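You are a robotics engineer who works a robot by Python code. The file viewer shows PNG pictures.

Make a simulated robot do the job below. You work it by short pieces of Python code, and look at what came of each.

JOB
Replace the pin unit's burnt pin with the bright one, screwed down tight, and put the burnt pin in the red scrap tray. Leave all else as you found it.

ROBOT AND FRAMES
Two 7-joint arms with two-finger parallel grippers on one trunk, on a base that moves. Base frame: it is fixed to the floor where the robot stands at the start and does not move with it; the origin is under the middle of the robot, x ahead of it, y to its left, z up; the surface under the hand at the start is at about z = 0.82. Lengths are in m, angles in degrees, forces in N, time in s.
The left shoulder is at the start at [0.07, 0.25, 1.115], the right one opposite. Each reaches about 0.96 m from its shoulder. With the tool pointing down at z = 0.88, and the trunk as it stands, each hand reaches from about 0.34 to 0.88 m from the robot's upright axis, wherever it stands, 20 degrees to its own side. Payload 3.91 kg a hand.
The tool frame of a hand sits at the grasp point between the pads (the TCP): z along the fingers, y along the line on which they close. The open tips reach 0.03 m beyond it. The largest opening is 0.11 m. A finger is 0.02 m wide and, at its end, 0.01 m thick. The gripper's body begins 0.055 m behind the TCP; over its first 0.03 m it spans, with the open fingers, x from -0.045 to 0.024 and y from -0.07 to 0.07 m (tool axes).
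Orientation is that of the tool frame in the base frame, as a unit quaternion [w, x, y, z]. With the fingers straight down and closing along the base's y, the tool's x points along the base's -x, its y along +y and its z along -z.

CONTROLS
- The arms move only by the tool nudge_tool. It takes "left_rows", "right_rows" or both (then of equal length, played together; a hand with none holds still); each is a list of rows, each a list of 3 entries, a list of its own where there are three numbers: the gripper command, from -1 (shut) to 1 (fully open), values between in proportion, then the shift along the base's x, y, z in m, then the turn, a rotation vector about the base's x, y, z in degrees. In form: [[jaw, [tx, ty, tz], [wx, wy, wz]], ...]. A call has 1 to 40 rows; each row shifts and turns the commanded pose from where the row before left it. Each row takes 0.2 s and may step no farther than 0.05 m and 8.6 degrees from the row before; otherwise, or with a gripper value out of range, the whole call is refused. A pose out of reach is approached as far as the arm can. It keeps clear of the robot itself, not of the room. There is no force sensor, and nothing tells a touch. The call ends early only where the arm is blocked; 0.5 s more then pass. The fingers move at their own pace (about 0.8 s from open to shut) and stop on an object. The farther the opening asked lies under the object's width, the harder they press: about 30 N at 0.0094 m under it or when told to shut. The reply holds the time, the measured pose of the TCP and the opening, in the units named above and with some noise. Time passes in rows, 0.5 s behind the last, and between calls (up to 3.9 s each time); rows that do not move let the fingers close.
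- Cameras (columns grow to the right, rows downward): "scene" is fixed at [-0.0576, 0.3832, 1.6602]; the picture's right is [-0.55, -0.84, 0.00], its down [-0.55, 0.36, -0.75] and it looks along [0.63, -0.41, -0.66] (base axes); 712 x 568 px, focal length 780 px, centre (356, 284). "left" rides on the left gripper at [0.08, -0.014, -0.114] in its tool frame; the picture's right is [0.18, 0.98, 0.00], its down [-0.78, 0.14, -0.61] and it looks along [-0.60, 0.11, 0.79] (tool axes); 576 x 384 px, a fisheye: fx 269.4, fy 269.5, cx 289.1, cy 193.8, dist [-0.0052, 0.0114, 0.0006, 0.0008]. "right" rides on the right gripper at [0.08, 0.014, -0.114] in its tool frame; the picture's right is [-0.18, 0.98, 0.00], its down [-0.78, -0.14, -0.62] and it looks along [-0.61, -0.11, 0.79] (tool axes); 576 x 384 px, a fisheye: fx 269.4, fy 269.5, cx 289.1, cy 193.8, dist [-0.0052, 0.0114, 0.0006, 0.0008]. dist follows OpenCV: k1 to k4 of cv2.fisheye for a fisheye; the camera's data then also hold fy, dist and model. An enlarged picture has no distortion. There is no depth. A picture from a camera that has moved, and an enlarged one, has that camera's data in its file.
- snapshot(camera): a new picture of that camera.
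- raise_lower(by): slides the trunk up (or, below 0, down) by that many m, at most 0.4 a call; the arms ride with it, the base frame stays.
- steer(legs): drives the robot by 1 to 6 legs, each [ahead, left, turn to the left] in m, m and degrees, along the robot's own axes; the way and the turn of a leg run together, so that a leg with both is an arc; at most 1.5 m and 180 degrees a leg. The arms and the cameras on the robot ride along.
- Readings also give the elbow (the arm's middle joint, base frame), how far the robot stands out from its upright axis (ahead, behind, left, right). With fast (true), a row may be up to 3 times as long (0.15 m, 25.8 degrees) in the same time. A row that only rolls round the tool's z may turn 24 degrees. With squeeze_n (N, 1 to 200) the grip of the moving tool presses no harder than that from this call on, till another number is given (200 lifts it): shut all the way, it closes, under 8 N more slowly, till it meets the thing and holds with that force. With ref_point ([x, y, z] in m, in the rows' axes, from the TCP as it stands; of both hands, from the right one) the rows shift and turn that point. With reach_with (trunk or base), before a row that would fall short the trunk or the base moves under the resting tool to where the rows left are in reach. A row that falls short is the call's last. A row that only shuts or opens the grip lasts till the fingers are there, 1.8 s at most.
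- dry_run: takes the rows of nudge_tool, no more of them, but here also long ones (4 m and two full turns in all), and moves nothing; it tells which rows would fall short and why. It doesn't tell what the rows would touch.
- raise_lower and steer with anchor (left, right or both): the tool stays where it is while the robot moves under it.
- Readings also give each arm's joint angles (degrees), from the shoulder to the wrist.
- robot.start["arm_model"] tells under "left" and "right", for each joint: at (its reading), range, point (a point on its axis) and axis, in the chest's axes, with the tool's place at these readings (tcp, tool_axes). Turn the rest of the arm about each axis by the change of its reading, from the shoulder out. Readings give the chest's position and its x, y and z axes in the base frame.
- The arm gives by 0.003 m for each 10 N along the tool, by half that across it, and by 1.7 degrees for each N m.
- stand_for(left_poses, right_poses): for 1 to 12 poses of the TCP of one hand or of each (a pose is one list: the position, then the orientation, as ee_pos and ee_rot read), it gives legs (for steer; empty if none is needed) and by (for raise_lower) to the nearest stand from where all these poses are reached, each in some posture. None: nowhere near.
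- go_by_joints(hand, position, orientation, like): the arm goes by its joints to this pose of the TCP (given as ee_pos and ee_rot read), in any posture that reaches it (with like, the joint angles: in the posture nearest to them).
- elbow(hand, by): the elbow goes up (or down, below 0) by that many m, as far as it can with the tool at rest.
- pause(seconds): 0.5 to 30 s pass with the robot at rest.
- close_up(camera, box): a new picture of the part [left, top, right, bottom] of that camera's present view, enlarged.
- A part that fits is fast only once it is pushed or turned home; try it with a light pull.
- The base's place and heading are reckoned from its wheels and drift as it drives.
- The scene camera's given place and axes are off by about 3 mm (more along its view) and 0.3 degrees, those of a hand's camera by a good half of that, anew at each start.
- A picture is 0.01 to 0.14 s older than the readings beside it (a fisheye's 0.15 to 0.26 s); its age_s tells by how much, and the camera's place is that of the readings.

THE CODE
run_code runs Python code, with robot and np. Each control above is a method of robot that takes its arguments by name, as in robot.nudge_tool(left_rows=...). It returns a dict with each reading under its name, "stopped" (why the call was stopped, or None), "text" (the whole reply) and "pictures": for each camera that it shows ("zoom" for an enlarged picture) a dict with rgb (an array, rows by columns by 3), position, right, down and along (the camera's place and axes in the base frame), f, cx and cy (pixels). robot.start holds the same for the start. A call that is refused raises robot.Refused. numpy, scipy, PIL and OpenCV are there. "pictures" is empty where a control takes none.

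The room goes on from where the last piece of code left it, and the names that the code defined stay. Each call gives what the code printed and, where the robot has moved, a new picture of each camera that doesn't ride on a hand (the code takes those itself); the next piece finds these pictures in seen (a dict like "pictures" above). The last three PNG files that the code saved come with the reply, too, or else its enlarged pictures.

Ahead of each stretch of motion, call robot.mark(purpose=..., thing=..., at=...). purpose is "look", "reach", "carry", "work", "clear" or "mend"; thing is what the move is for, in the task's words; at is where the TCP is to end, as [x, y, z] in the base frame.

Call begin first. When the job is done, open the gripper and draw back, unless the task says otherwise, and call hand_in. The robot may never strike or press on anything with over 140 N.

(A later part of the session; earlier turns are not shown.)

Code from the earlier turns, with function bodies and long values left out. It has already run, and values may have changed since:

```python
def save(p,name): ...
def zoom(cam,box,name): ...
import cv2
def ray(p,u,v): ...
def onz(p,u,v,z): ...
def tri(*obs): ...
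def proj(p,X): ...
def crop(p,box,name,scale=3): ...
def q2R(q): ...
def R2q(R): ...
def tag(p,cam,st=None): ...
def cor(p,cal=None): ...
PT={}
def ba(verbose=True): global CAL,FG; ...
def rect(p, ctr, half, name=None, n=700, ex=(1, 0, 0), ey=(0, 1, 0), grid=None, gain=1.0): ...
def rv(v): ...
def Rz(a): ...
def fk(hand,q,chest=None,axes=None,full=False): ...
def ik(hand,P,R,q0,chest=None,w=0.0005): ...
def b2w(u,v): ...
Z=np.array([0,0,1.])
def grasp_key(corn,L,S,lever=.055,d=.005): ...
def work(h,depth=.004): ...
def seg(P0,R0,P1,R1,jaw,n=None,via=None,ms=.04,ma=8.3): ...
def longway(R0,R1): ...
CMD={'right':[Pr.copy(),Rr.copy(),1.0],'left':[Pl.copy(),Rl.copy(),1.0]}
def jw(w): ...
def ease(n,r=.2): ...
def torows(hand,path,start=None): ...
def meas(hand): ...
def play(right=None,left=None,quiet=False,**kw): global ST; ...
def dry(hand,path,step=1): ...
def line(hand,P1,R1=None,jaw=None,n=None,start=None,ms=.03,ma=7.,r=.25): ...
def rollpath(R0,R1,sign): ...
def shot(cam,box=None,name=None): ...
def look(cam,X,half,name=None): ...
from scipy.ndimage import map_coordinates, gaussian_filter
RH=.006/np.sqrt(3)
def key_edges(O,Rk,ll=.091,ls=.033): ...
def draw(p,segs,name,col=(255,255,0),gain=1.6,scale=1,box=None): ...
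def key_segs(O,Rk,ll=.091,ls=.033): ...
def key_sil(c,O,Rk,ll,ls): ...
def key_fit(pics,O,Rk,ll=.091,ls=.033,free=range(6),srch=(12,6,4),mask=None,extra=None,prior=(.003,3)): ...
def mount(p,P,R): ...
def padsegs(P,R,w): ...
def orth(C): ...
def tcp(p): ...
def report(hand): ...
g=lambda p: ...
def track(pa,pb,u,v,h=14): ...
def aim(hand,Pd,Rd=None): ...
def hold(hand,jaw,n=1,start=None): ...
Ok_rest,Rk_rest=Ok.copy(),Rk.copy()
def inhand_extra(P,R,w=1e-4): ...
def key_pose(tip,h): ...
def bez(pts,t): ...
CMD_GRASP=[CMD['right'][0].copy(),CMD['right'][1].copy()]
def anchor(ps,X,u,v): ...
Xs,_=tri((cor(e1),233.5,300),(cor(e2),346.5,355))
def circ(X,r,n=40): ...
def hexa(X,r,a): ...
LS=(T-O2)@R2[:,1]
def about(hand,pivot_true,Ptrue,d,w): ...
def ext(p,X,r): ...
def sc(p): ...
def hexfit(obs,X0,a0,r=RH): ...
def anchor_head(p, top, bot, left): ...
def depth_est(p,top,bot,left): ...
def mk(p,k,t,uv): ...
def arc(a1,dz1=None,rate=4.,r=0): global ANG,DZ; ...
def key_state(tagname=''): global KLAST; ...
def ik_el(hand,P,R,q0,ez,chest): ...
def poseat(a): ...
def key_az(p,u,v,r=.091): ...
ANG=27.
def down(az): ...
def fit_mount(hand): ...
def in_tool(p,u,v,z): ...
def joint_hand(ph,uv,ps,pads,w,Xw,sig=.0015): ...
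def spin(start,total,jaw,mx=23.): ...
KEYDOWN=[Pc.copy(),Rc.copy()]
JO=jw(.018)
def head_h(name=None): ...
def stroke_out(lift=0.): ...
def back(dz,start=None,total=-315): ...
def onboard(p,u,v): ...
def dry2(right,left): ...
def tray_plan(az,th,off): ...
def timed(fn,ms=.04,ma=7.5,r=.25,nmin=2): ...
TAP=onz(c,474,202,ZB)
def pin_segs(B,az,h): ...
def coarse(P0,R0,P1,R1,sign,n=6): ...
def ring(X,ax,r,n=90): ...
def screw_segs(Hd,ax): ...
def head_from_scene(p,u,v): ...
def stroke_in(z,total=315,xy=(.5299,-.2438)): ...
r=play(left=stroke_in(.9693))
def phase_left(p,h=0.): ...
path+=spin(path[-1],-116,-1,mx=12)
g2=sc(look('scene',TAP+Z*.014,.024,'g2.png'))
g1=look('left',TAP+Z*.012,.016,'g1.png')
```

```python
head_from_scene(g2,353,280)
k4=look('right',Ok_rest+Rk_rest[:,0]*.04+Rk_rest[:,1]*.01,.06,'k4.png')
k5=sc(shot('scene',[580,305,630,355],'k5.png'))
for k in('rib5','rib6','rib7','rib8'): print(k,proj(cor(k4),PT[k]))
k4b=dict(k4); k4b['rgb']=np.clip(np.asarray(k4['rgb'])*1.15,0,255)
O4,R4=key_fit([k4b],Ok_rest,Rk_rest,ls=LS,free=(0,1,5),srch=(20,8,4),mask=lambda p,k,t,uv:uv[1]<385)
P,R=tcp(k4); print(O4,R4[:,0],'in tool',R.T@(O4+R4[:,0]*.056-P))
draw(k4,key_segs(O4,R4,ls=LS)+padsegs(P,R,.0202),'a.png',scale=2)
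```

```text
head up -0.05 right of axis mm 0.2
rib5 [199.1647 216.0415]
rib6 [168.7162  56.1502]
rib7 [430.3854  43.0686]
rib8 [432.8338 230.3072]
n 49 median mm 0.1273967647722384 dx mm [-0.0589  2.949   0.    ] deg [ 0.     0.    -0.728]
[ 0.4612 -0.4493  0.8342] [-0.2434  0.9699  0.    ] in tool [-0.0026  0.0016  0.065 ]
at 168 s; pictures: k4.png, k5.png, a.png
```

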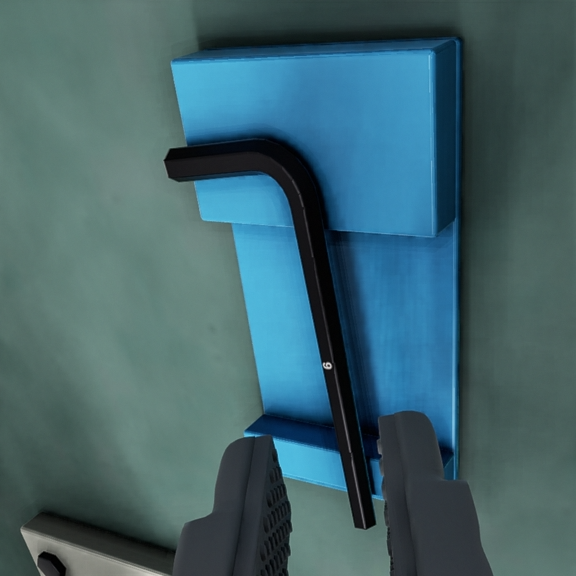

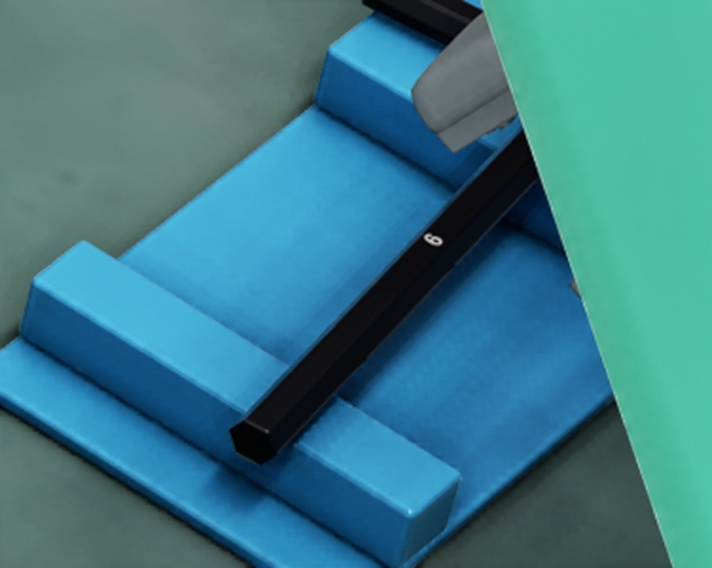

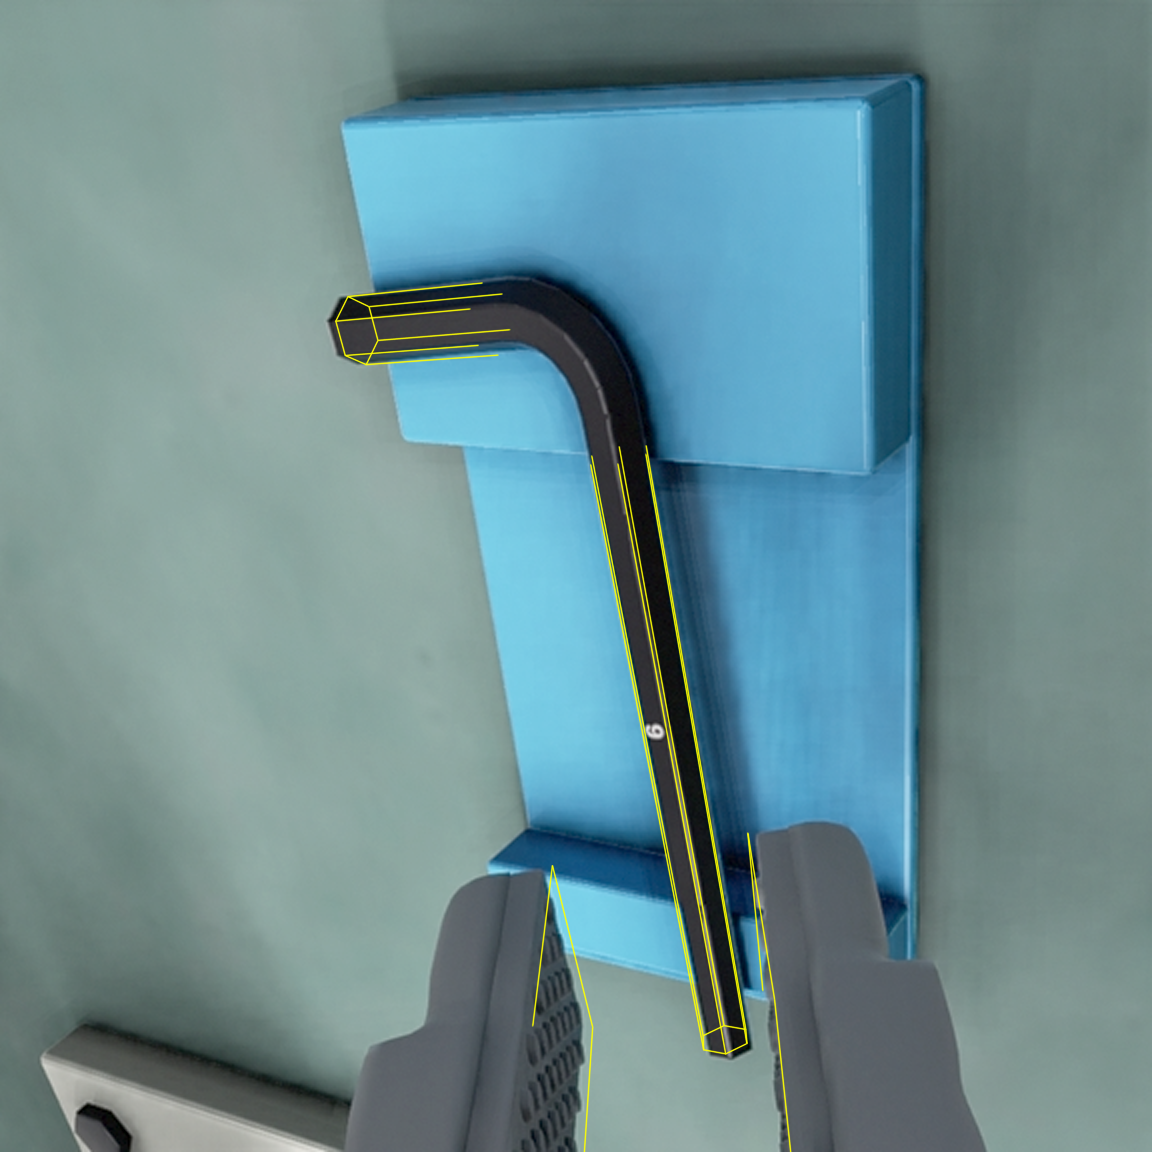

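```python
Pg,Rg=grasp_key(O4,R4[:,0],R4[:,1],lever=.056,d=.0052)
Pc,Rc=aim('right',Pg,Rg); print(Pg,Pc,CMD_GRASP[0],KEYDOWN[0])
pathR=hold('right',jw(.0125),8)+line('right',Pc,Rc,jw(.0125),n=6); pathR+=hold('right',jw(.0125),2,pathR[-1])+hold('right',-1,3,pathR[-1])
robot.mark(purpose='clear',thing='screw',at=[.6,.16,1.12])
play(left=hold('left',jw(.019),1),quiet=True)
PL0,RL0,jl=CMD['left']; HOME=np.array([.60,.165,1.12])
pathL=timed(lambda s:(bez([PL0,PL0+[0,0,.13],PL0+[0,0,.16],HOME+[-.05,-.2,0],HOME],s),Rz(58*np.clip((s-.25)/.75,0,1))@RL0,jl+(1-jl)*np.clip((s-.4)/.4,0,1)),ms=.035,r=.3)
for p,r,j in pathL[:10]: print(p,round(j,2))
if dry2(pathR,pathL):
    robot.mark(purpose='reach',thing='hex key (right hand), while the left hand draws back',at=Pg.tolist())
    play(right=pathR,left=pathL)
    CMD_GRASP=[CMD['right'][0].copy(),CMD['right'][1].copy()]
    c2=look('right',O4+R4[:,0]*.03+R4[:,1]*.01,.05,'c2.png')
    e2=sc(look('scene',Xs+Z*.003,.014,'e2.png'))
    rect(e2,Xs,.008,'a.png',gain=1.5)
```

```text
[ 0.4356 -0.398   0.8557] [ 0.4341 -0.3995  0.8572] [ 0.4342 -0.4014  0.858 ] [ 0.4362 -0.4022  0.8562]
[ 0.5299 -0.2436  0.9807] -0.65
[ 0.5299 -0.2434  0.9977] -0.65
[ 0.53   -0.2425  1.019 ] -0.65
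[ 0.5304 -0.239   1.0443] -0.65
[ 0.5315 -0.2288  1.0706] -0.65
[ 0.5338 -0.2095  1.0904] -0.65
[ 0.5375 -0.1795  1.1043] -0.38
[ 0.5421 -0.1455  1.112 ] -0.05
[ 0.547  -0.111   1.1162] 0.23
[ 0.5523 -0.0764  1.1185] 0.48
every row is in reach
right t 173.7 tcp [ 0.4361 -0.3987  0.8562] err mm [ 2.02  0.8  -0.96] deg [ 0.04  0.22 -0.05] w 0.0053 q [76.2, 93.8, -94.5, 135.2, 59.2, -51.2, -53.1]
left t 173.7 tcp [0.6015 0.1664 1.1206] err mm [1.51 1.37 0.56] deg [ 0.22 -0.17  0.01] w 0.1101 q [109.7, 34.9, -88.6, 91.0, -73.6, 102.2, -121.9]
at 174 s; pictures: scene, c2.png, e2.png, a.png
```

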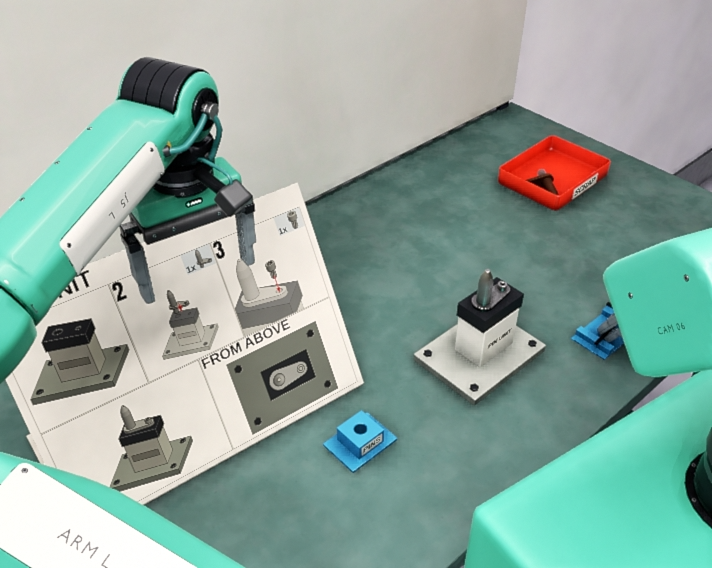

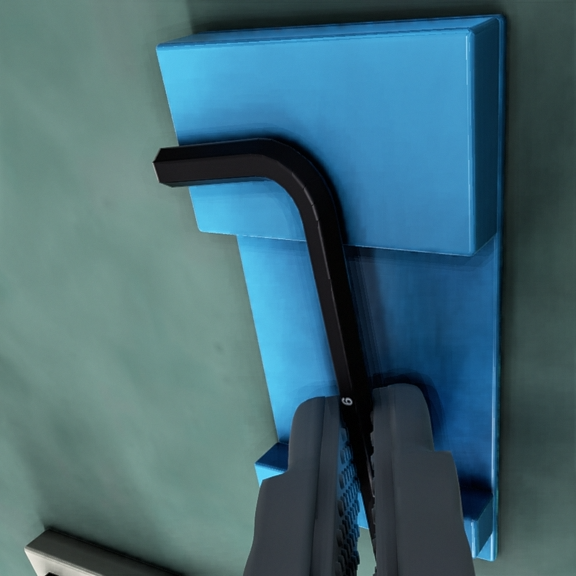

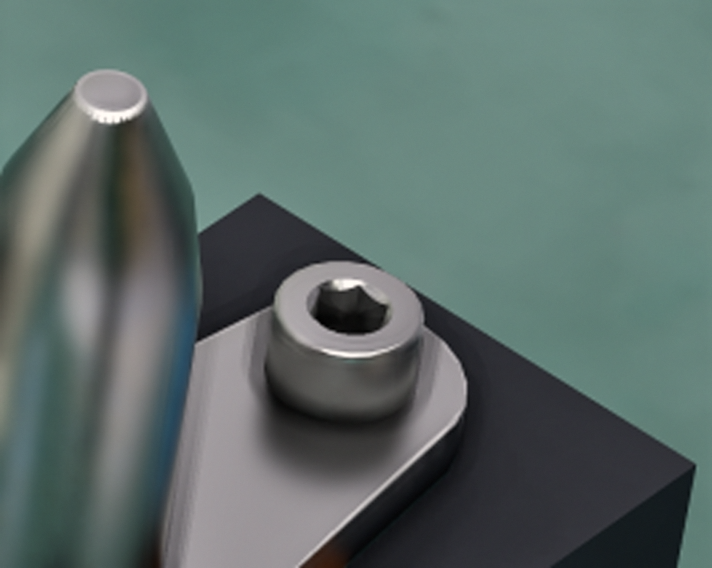

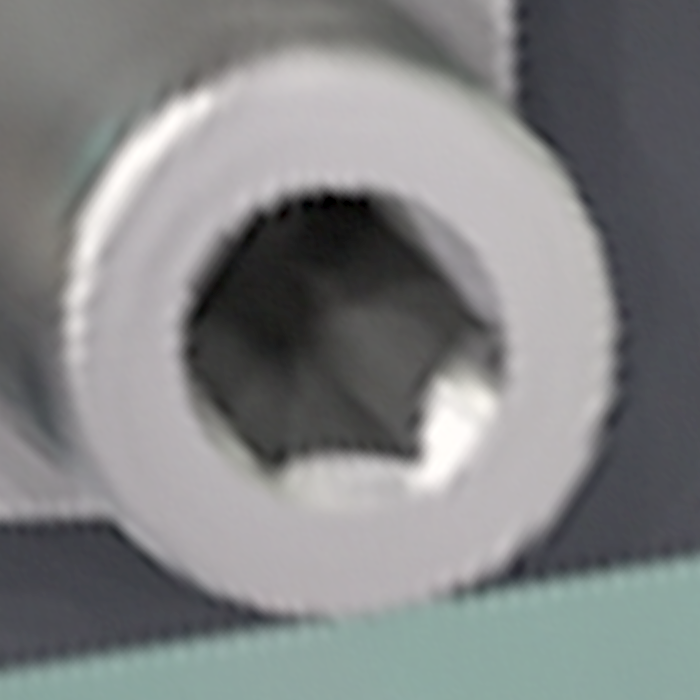

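```python
g1a,=anchor([g1],Xs,279,302); rect(g1a,Xs,.006,'b.png',gain=1.8)
Pk,Rh=tcp(c2); c2b=dict(c2); c2b['rgb']=np.clip(np.asarray(c2['rgb'])*1.15,0,255)
LS=.0319
O1,R1=key_fit([c2b],O4,R4,ls=LS,free=(0,1,5),mask=lambda p,k,t,uv:uv[1]<370,srch=(15,6,4))
KH=(Rh.T@(O1-Pk),Rh.T@R1); print('in hand',KH[0],'grip',KH[0]+KH[1][:,0]*.056,'\n',KH[1])
def key_pose(tip,h):
    L=Rz(h-90)@np.array([1,0,0.]); Rw=np.stack([L,-Z,np.cross(L,-Z)],1); O=np.array(tip)+Z*LS
    R=Rw@KH[1].T; return O-R@KH[0],R
Pw,Rw=key_pose(Xs+Z*.008,93)
Pc,Rc=aim('right',Pw,Rw); P0,R0,_=CMD['right']
f,a=rollpath(R0,Rc,+1); print('roll',a)
up=line('right',P0+Z*.02,n=2,r=0)
path=up+timed(lambda t:(bez([P0+Z*.02,P0+[.01,0,.17],Pc+[-.02,-.09,.05],Pc+[0,-.005,.03],Pc],t),f(min(1,t*1.08)),-1),ms=.03)
for p,r,j in path[::2]+path[-1:]:
    O=p+r@KH[0]; K=r@KH[1]; print(p,'corner',O,'tip',O+K[:,1]*.033,'end',O+K[:,0]*.091,'cam',p+r@[.08,.014,-.114])
dry('right',path+[key_pose(Xs,h)+(-1,) for h in(93,83,73,63,53,43)])
```

```text
anchor shift [0.6559 0.4406 0.0795]
n 38 median mm 0.1523974392120911 dx mm [ 0.6195 -0.6057  0.    ] deg [ 0.      0.     -0.4557]
in hand [0.0558 0.0003 0.0255] grip [-0.0002 -0.0003  0.0255] 
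 [[-0.9999  0.0097 -0.0046]
 [-0.0107 -0.8668  0.4986]
 [ 0.0008  0.4986  0.8668]]
roll 117.47050366713168
[ 0.4341 -0.3995  0.8672] corner [ 0.4599 -0.4507  0.8453] tip [ 0.492  -0.4429  0.8454] end [ 0.4384 -0.3623  0.8451] cam [ 0.3864 -0.4936  0.9593]
[ 0.4351 -0.3994  0.8884] corner [ 0.4593 -0.4504  0.8643] tip [ 0.4916 -0.4434  0.8643] end [ 0.4401 -0.3615  0.8678] cam [ 0.3861 -0.4956  0.9775]
[ 0.4412 -0.3977  0.9208] corner [ 0.4599 -0.4472  0.8897] tip [ 0.4926 -0.4429  0.8889] end [ 0.4487 -0.3581  0.9045] cam [ 0.3877 -0.4996  1.0004]
[ 0.4563 -0.3914  0.9588] corner [ 0.4662 -0.4366  0.9186] tip [ 0.499  -0.4361  0.9154] end [ 0.4677 -0.3507  0.9485] cam [ 0.3959 -0.4986  1.0256]
[ 0.4803 -0.3786  0.9915] corner [ 0.4786 -0.416   0.9428] tip [ 0.5106 -0.4192  0.9354] end [ 0.4967 -0.3386  0.9871] cam [ 0.4115 -0.4879  1.0456]
[ 0.5065 -0.3611  1.0121] corner [ 0.4926 -0.3883  0.9589] tip [ 0.5225 -0.3941  0.9461] end [ 0.5281 -0.3233  1.0118] cam [ 0.4299 -0.469   1.058 ]
[ 0.5315 -0.3403  1.023 ] corner [ 0.5055 -0.3563  0.9697] tip [ 0.5318 -0.3632  0.951 ] end [ 0.5579 -0.3058  1.0244] cam [ 0.4485 -0.4447  1.0654]
[ 0.5526 -0.318   1.0259] corner [ 0.5155 -0.3227  0.9773] tip [ 0.5368 -0.3294  0.953 ] end [ 0.5832 -0.287   1.0266] cam [ 0.4657 -0.4185  1.07  ]
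[ 0.5685 -0.2963  1.0228] corner [ 0.522  -0.291   0.9832] tip [ 0.5369 -0.2961  0.9542] end [ 0.602  -0.2686  1.0204] cam [ 0.4812 -0.3936  1.0728]
[ 0.5781 -0.2786  1.0157] corner [ 0.525  -0.2654  0.9879] tip [ 0.5329 -0.2683  0.956 ] end [ 0.6128 -0.2533  1.0086] cam [ 0.4944 -0.3744  1.0741]
[ 0.582  -0.2687  1.0085] corner [ 0.5258 -0.2512  0.991 ] tip [ 0.5282 -0.2521  0.9581] end [ 0.6164 -0.2446  0.9972] cam [ 0.5038 -0.3646  1.074 ]
[ 0.5836 -0.2619  0.9967] corner [ 0.5268 -0.243   0.9836] tip [ 0.5268 -0.2431  0.9506] end [ 0.6176 -0.2381  0.9837] cam [ 0.5084 -0.3581  1.0651]
[ 0.5836 -0.2619  0.9967] corner [ 0.5268 -0.243   0.9836] tip [ 0.5268 -0.2431  0.9506] end [ 0.6176 -0.2381  0.9837] cam [ 0.5084 -0.3581  1.0651]
every row is in reach
at 174 s; pictures: scene, b.png
```

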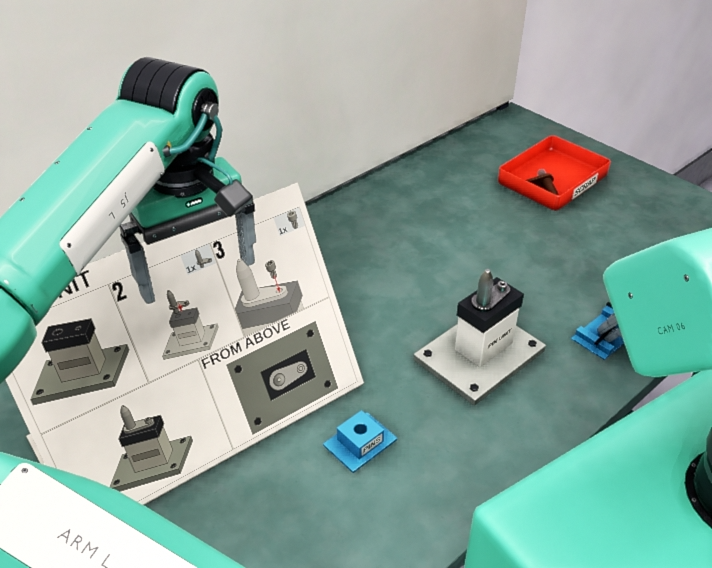

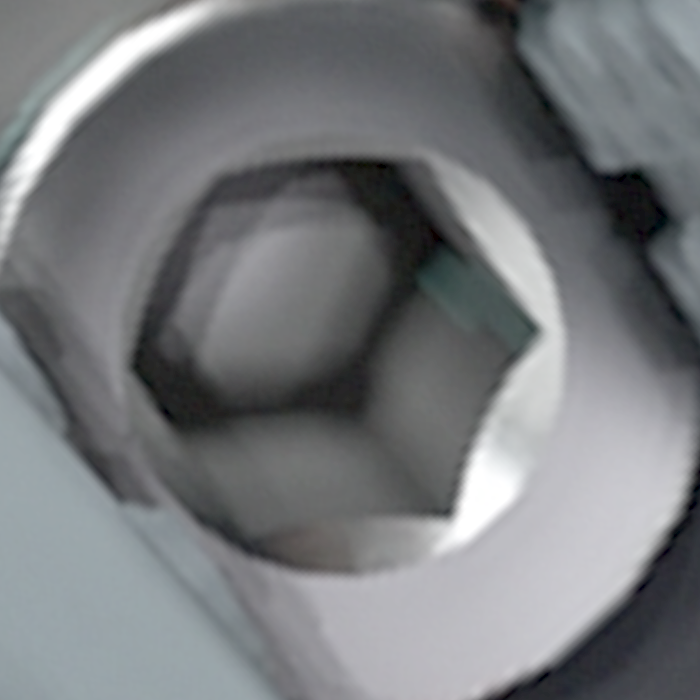

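```python
Pw,Rw=key_pose(Xs+Z*.009,95)
Pc,Rc=aim('right',Pw,Rw); f,a=rollpath(R0,Rc,+1)
path=up+timed(lambda t:(bez([P0+Z*.02,P0+[.01,0,.17],Pc+[-.02,-.09,.055],Pc+[0,-.005,.035],Pc],t),f(min(1,t*1.08)),-1),ms=.03)
path+=hold('right',-1,3,path[-1])
robot.mark(purpose='carry',thing='hex key to the screw',at=Pw.tolist())
play(right=path)
d1=look('right',Xs+Z*.02+np.array([.012,0,0]),.04,'d1.png')
e1=look('right',Xs+Z*.005,.015,'e1.png')
e3=sc(look('scene',Xs+Z*.025+np.array([.035,0,0]),.065,'e3.png'))
e2=sc(look('scene',Xs+Z*.006,.016,'e2.png'))
```

```text
right t 179.1 tcp [ 0.5866 -0.26    0.9966] err mm [ 2.32 -0.07 -1.04] deg [0.05 0.07 0.03] w 0.0053 q [84.7, 63.0, -85.7, 94.3, 144.7, -67.3, 12.8]
at 179 s; pictures: scene, e1.png, e3.png, e2.png
```

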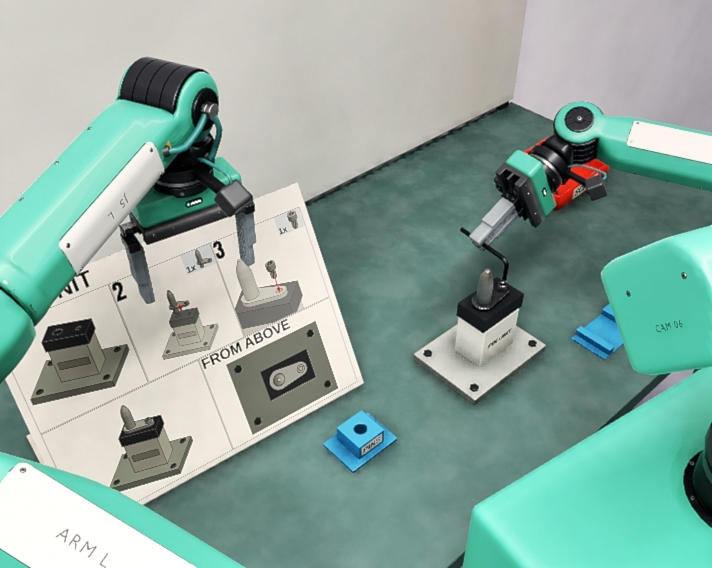

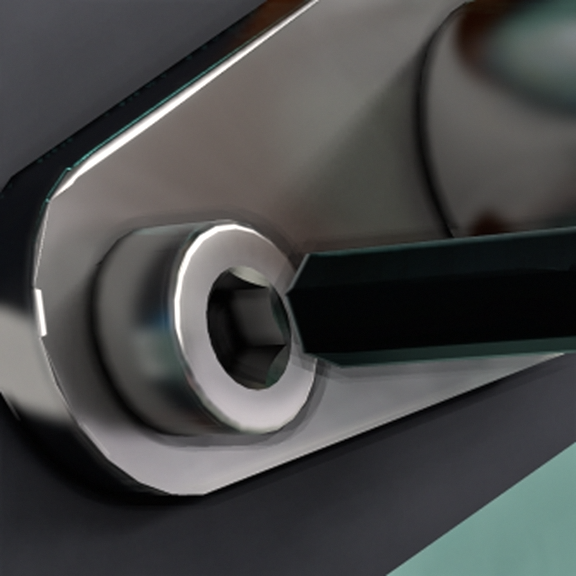

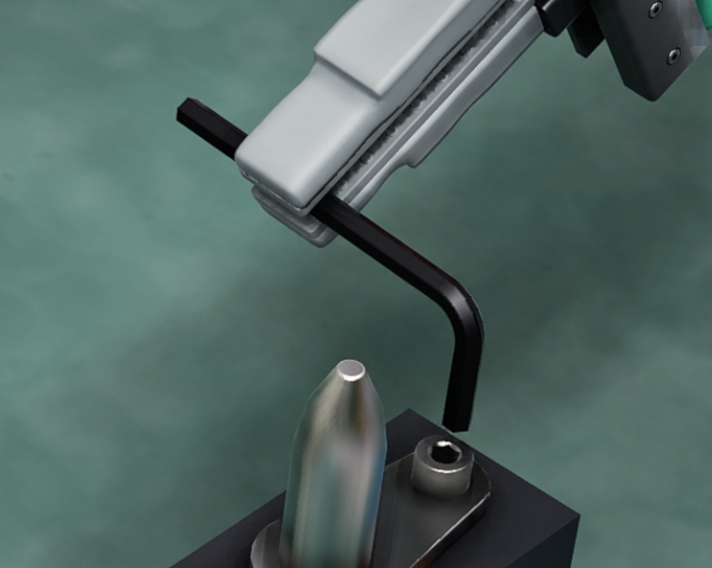

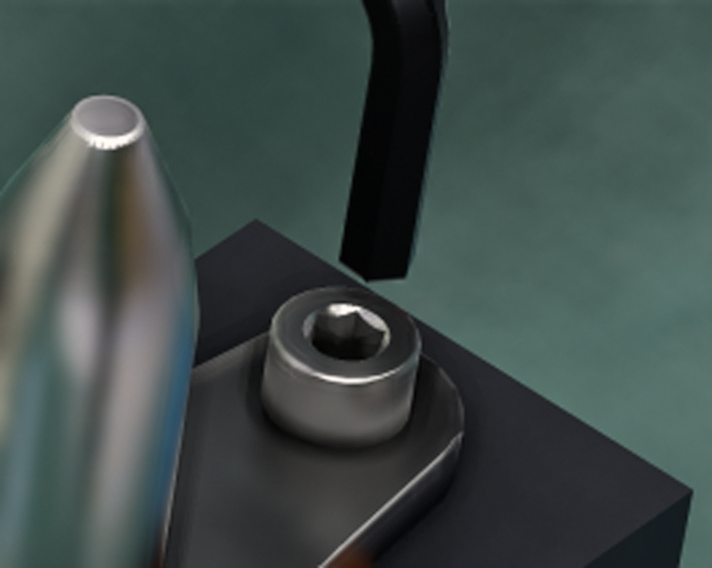

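```python
print(proj(cor(e2),Xs))
e1a,d1a=anchor([e1,d1],Xs,249,328)
T,a=hexfit([(e1a,3,307,253),(e1a,4,286,294),(e1a,5,303,350),(e1a,6,341,365),(e2,1,340,260),(e2,2,368,281),(e2,3,407,277)],Xs+Z*.008,5)
print('tip',(T-Xs)*1000,a)
Pn,Rn=tcp(e1a)
def mk(p,k,t,uv):
    if p is d1a: return uv[1]<500 and k==0
    if p is e3: return not(k==0 and 225<uv[0]<345)
    return True
O2,R2=key_fit([d1a,e2,e3],Pn+Rn@KH[0],Rn@KH[1],ls=LS,mask=mk,srch=(20,8,4),extra=lambda O,R:(O+R[:,1]*LS-T)/1.5e-4)
print((O2+R2[:,1]*LS-Xs)*1000,'\n',R2,np.degrees(np.arctan2(R2[1,0],R2[0,0])))
draw(e3,key_segs(O2,R2,ls=LS),'a.png',scale=2,box=(150,70,520,480))
rect(e1a,Xs,.006,'b.png',gain=1.8)
```

```text
[345.1726 331.1   ]
anchor shift [-0.9678  0.3357  0.1961]
res mm [-0.05 -0.16 -0.11 -0.04 -0.    0.09  0.06  0.01 -0.11 -0.01 -0.   -0.07 -0.04 -0.06]
tip [-1.0236 -1.3681  8.7503] 5.6551821032283724
n 91 median mm 0.10597804540840053 dx mm [-0.5746 -0.342   0.0583] deg [-0.3403 -0.701  -0.1508]
[-0.891  -1.3096  9.145 ] 
 [[ 0.9962  0.0121 -0.0866]
 [ 0.0867 -0.0084  0.9962]
 [ 0.0113 -0.9999 -0.0094]] 4.976779121236403
at 179 s; pictures: a.png, b.png
```

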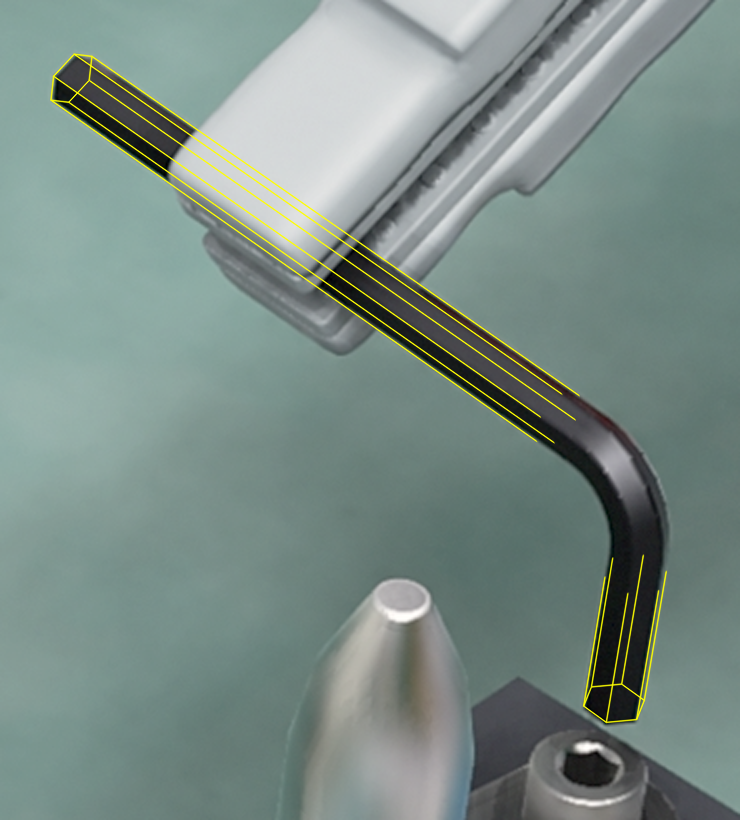

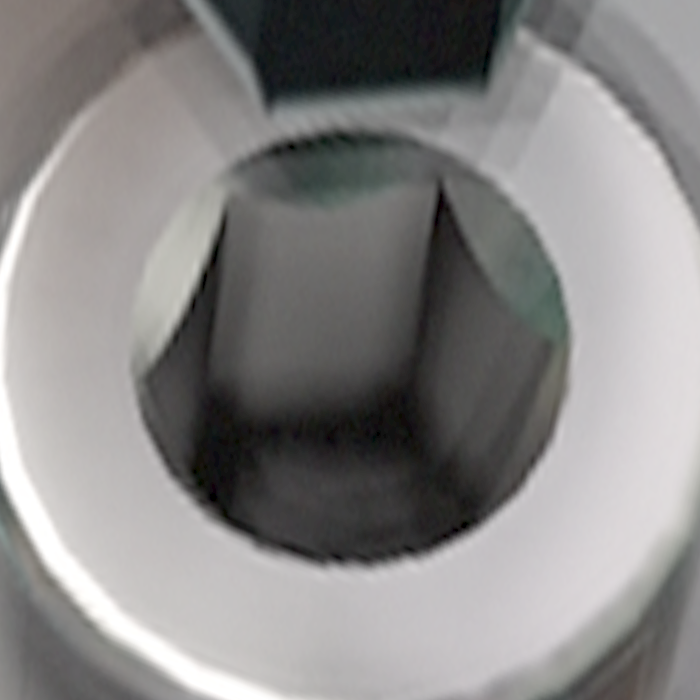

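```python
TIPH=Rn.T@(T-Pn); KH2=(Rn.T@(O2-Pn),Rn.T@R2)
Pc,Rc=about('right',T,Pn,[.00095,.0013,-.0074],[.35,.5,0])
path=line('right',Pc,Rc,n=3,r=0); path+=hold('right',-1,2,path[-1])
play(right=path)
e1=look('right',Xs+Z*.003,.014,'e1.png')
e2=sc(look('scene',Xs+Z*.003,.014,'e2.png'))
```

```text
right t 180.2 tcp [ 0.5872 -0.2592  0.9886] err mm [ 1.64 -0.32 -1.09] deg [-0.09 -0.01  0.06] w 0.0053 q [83.7, 62.7, -85.6, 93.8, 144.9, -67.2, 12.2]
at 180 s; pictures: scene, e1.png, e2.png
```

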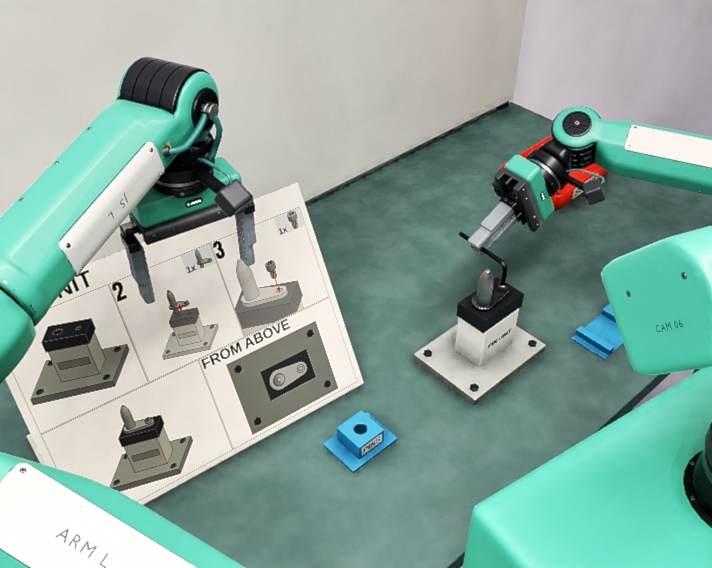

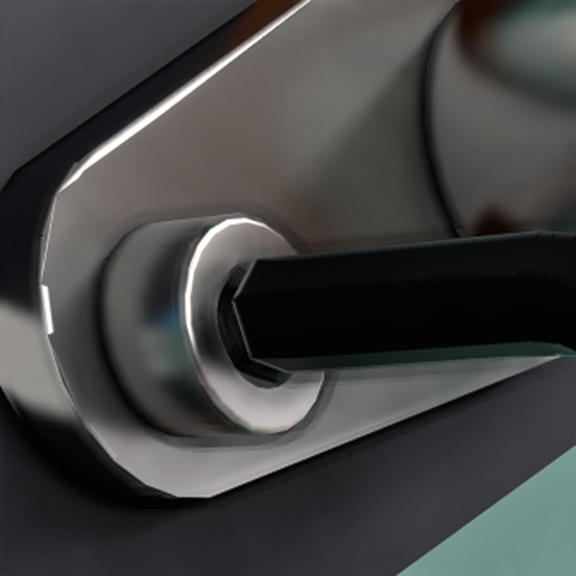

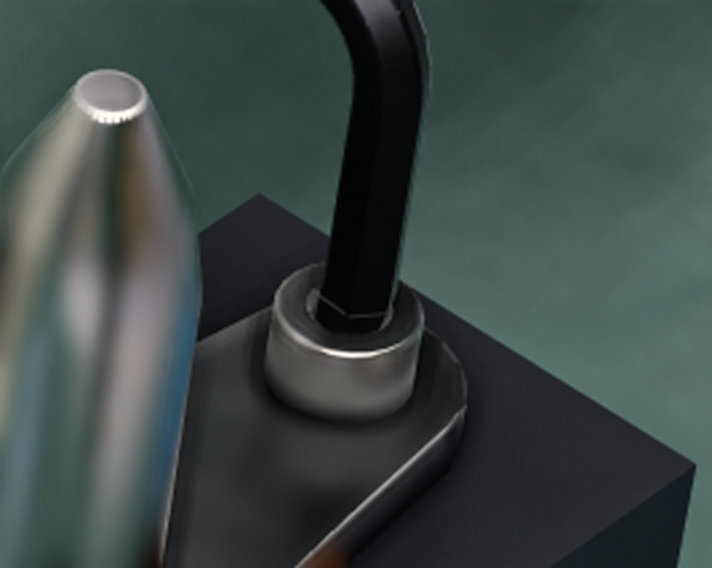

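```python
lo,hi,c0=ext(e1,Xs,.0037); print(lo,hi,c0)
e1a,=anchor([e1],Xs,c0[0]+217.5-lo[0],c0[1]+389-hi[1])
e2a,=anchor([e2],Xs,349.3,306)
T,a=hexfit([(e1a,3,254,260),(e1a,4,233,301),(e1a,5,251,358),(e1a,6,290,372),(e2a,1,320,297),(e2a,2,348,318),(e2a,3,388,314)],Xs+Z*.001,5)
print('tip',(T-Xs)*1000,a)
sg=[hexa(T,RH,a),circ(Xs,.0037),circ(Xs-Z*.0003,.0064)]
draw(e1a,sg,'a.png',scale=3,box=(100,190,400,470),gain=2); draw(e2a,sg,'b.png',scale=4,box=(250,220,450,430),gain=2)
```

```text
[225.2871 244.9166] [308.3771 370.7593] [267.7417 308.5391]
anchor shift [-0.9618  0.6118  0.4942]
anchor shift [0.076  0.0443 0.0235]
res mm [ 0.06 -0.1  -0.02 -0.01  0.01  0.06 -0.    0.1   0.02  0.04  0.08 -0.01 -0.04  0.03]
tip [-0.5605 -0.3206  1.6645] 5.0090003599791775
at 180 s; pictures: a.png, b.png
```

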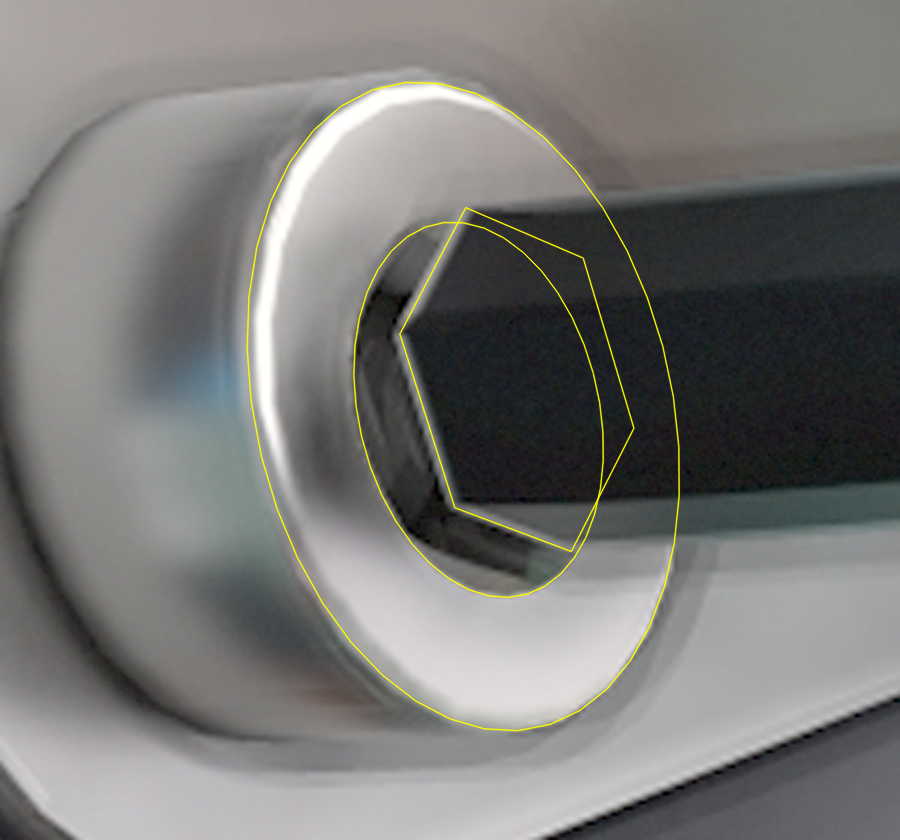

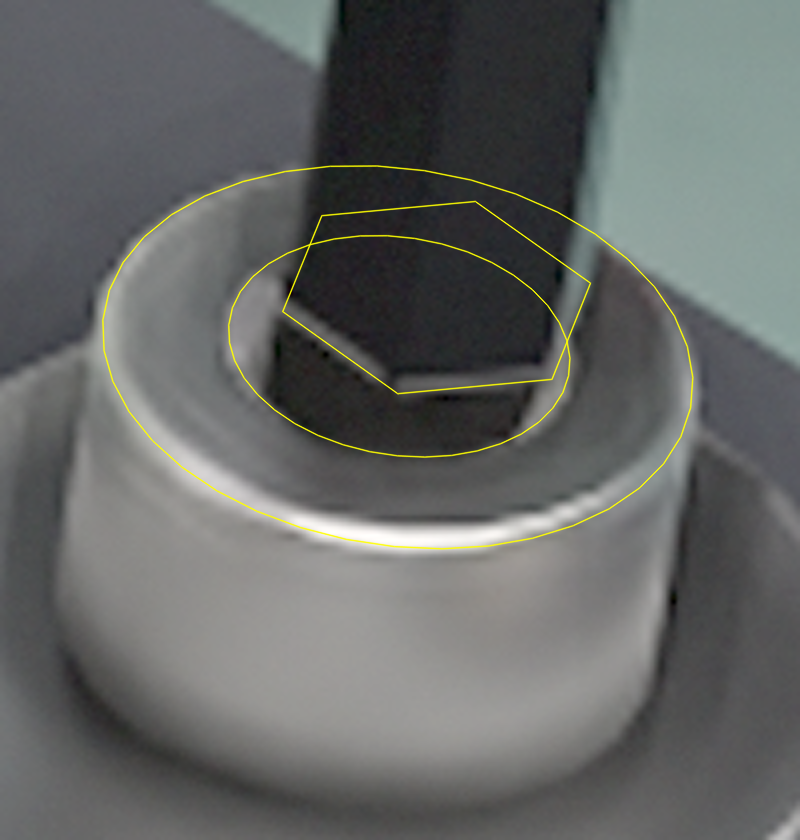

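```python
Pn,Rn=tcp(e1a); TIPH=Rn.T@(T-Pn)
Pc=CMD['right'][0]+np.array([.00055,.0003,-.0005])
path=line('right',Pc,n=1); path+=hold('right',-1,1,path[-1]); path+=line('right',Pc-Z*.003,n=3,start=path[-1],r=0)
robot.mark(purpose='work',thing='hex key into the screw',at=path[-1][0].tolist())
play(right=path)
e1=look('right',Xs+Z*.003,.014,'e1.png')
e2=sc(look('scene',Xs+Z*.003,.014,'e2.png'))
```

```text
right t 181.7 tcp [ 0.5872 -0.2586  0.9863] err mm [ 1.06 -0.08  0.13] deg [-0.    0.01  0.  ] w 0.0053 q [83.3, 62.6, -85.6, 93.7, 144.9, -67.0, 11.9]
at 182 s; pictures: scene, e1.png, e2.png
```

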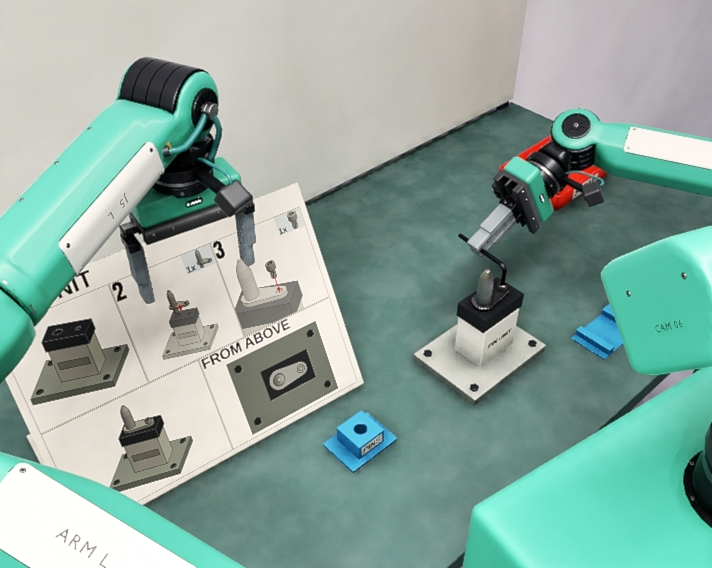

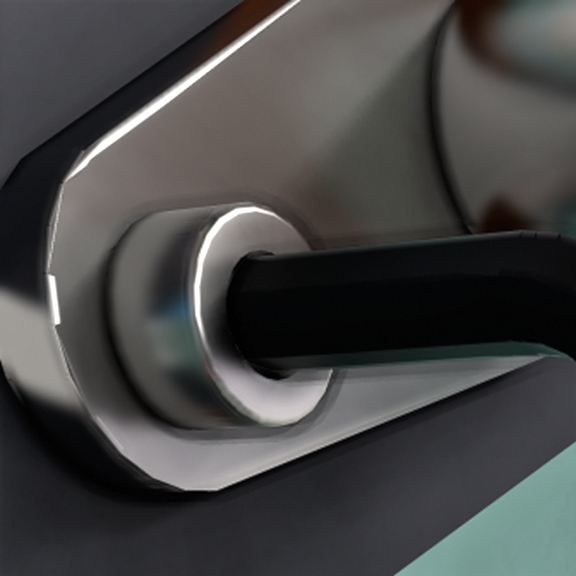

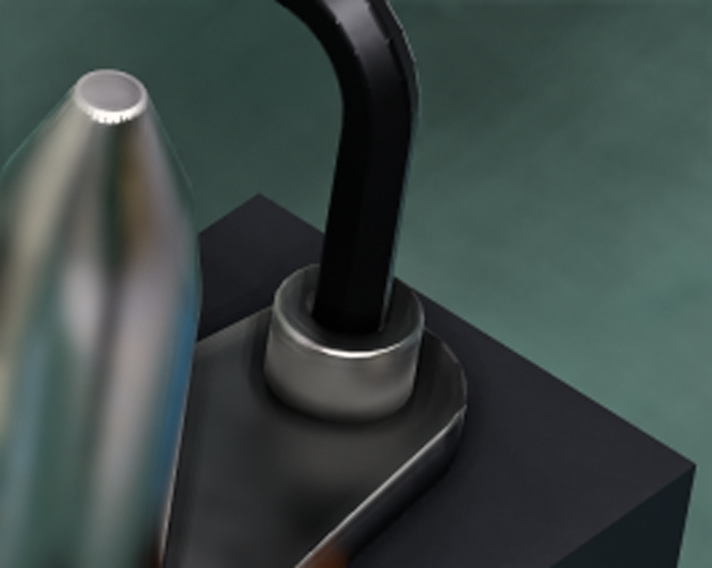

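```python
play(right=line('right',CMD['right'][0]-Z*.0032,n=3,r=0))
BOX=None
def kshot(name):
    return sc(look('scene',Xs+Z*.022+np.array([.04,-.012,0]),.062,name))
def key_end(p):
    G=np.asarray(p['rgb']).astype(float).max(2); m=(gaussian_filter(G,1)<62); m[330:]=0; m[:,400:]=0
    n,lab,st,_=cv2.connectedComponentsWithStats(m.astype('uint8')); ids=[i for i in range(1,n) if st[i,4]>150]
    i=min(ids,key=lambda i:st[i,0]); v,u=np.nonzero(lab==i); pts=np.c_[u,v].astype(float)
    uv=proj(cor(p),np.array([Xs+Z*.028,Xs+Z*.028+Rz(5+ANG*.7)@[.091,0,0]])); d=uv[1]-uv[0]; d/=np.linalg.norm(d); s=pts@d
    e=pts[s>s.max()-22].mean(0)+d*3; return key_az(p,*e),e.round(1)
PIV=CMD['right'][0]+CMD['right'][1]@TIPH; BASE=[CMD['right'][0].copy(),CMD['right'][1].copy()]; ANG=0.; DZ=0.
LOG=[]
def kstate():
    ps=kshot('ks.png'); ph=look('right',Xs+Z*.02+Rz(5+ANG)@[.02,0,0],.042,'kh.png'); Pn,Rn=tcp(ph); c=CMD['right']
    hd=c[1][:,2]*[1,1,0]; hd/=np.linalg.norm(hd); Ld=np.cross(hd,Z); e=Pn-c[0]; e2_=meas('right')[0]-c[0]
    k=key_end(ps); LOG.append((ANG,k,ps,ph))
    print('cmd',ANG,'key az,h',k,'err (ahead,out,up) cam',(np.array([e@hd,e@Ld,e[2]])*1000).round(1),'read',(np.array([e2_@hd,e2_@Ld,e2_[2]])*1000).round(1))
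kstate()
robot.mark(purpose='work',thing='screw: tighten with the hex key',at=(PIV+Rz(-15)@(BASE[0]-PIV)).tolist())
play(right=arc(-6,rate=2))
kstate()
```

```text
right t 182.7 tcp [ 0.5885 -0.2579  0.9829] err mm [ 2.41  0.65 -0.11] deg [-0.01 -0.13 -0.05] w 0.0053 q [83.1, 62.7, -85.6, 93.8, 144.7, -66.8, 11.8]
cmd 0.0 key az,h ((np.float64(4.56), np.float64(27.6)), array([138. , 169.8])) err (ahead,out,up) cam [ 0.4  2.5 -0.1] read [-0.9  0.7  0.4]
right t 183.6 tcp [ 0.586  -0.2634  0.9824] err mm [ 1.92  1.17 -0.62] deg [ 0.24 -0.11  0.06] w 0.0053 q [83.7, 65.4, -87.2, 97.0, 144.3, -60.8, 14.5]
cmd -6 key az,h ((np.float64(-0.95), np.float64(27.4)), array([168.6, 156.5])) err (ahead,out,up) cam [ 1.2  1.9 -0.6] read [-0.1  2.   0.4]
at 184 s; pictures: scene, ks.png, kh.png
```

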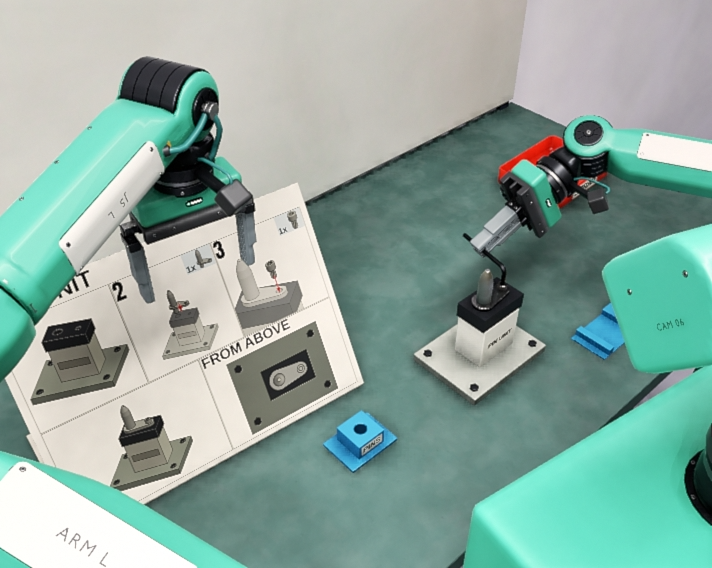

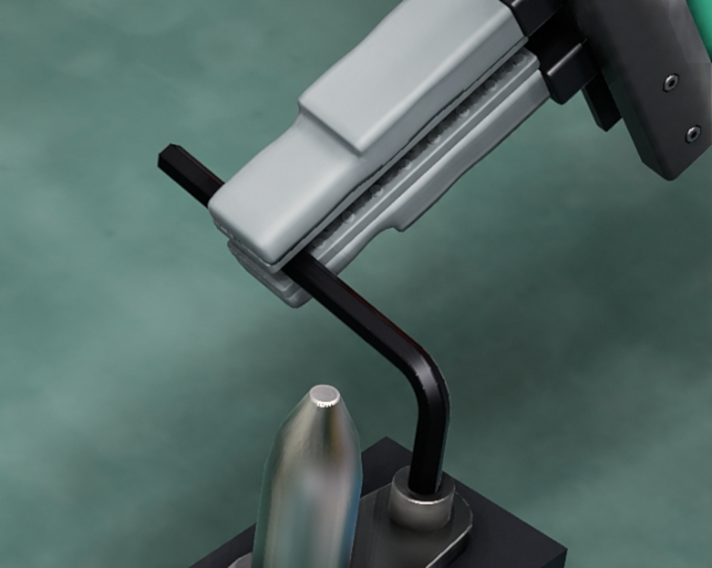

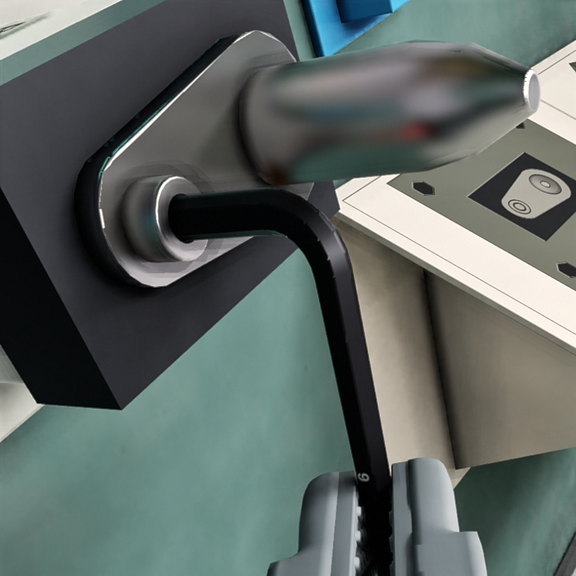

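```python
play(right=arc(-11,-.0005,rate=1.7))
kstate()
```

```text
right t 184.7 tcp [ 0.5835 -0.2696  0.9822] err mm [ 1.52 -0.21 -0.25] deg [-0.07  0.06  0.06] w 0.0053 q [83.8, 67.7, -87.4, 99.9, 142.6, -56.1, 18.2]
cmd -11 key az,h ((np.float64(-5.44), np.float64(27.3)), array([195.1, 147.2])) err (ahead,out,up) cam [-0.1  1.5 -0.2] read [0.7 0.4 0.7]
at 185 s; pictures: scene, ks.png, kh.png
```

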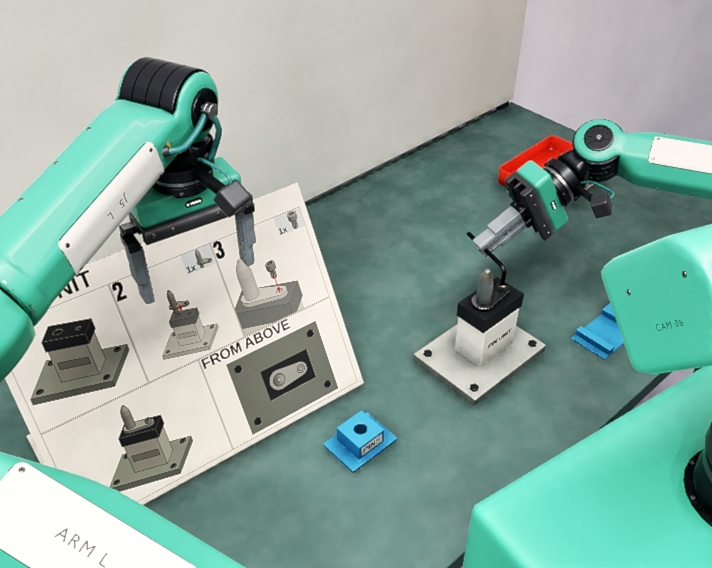

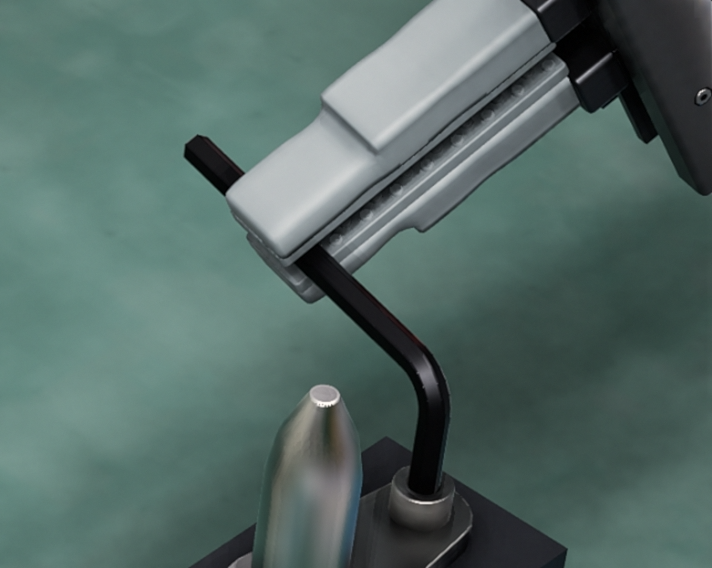

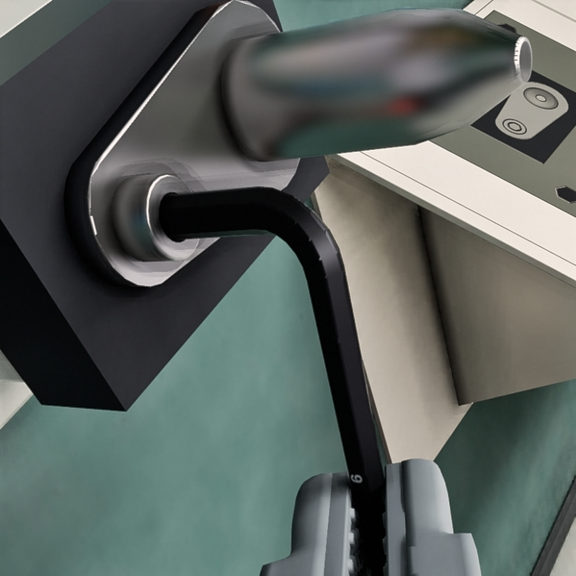

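```python
play(right=arc(-16,rate=1.7))
kstate()
```

```text
right t 185.6 tcp [ 0.5814 -0.2735  0.9824] err mm [ 2.01  0.47 -0.09] deg [ 0.08  0.08 -0.08] w 0.0053 q [83.8, 70.0, -87.7, 102.8, 140.8, -51.2, 22.0]
cmd -16 key az,h ((np.float64(-10.21), np.float64(27.0)), array([224.6, 139.3])) err (ahead,out,up) cam [ 0.8  1.9 -0.1] read [0.8 0.9 0.3]
at 186 s; pictures: scene, ks.png, kh.png
```

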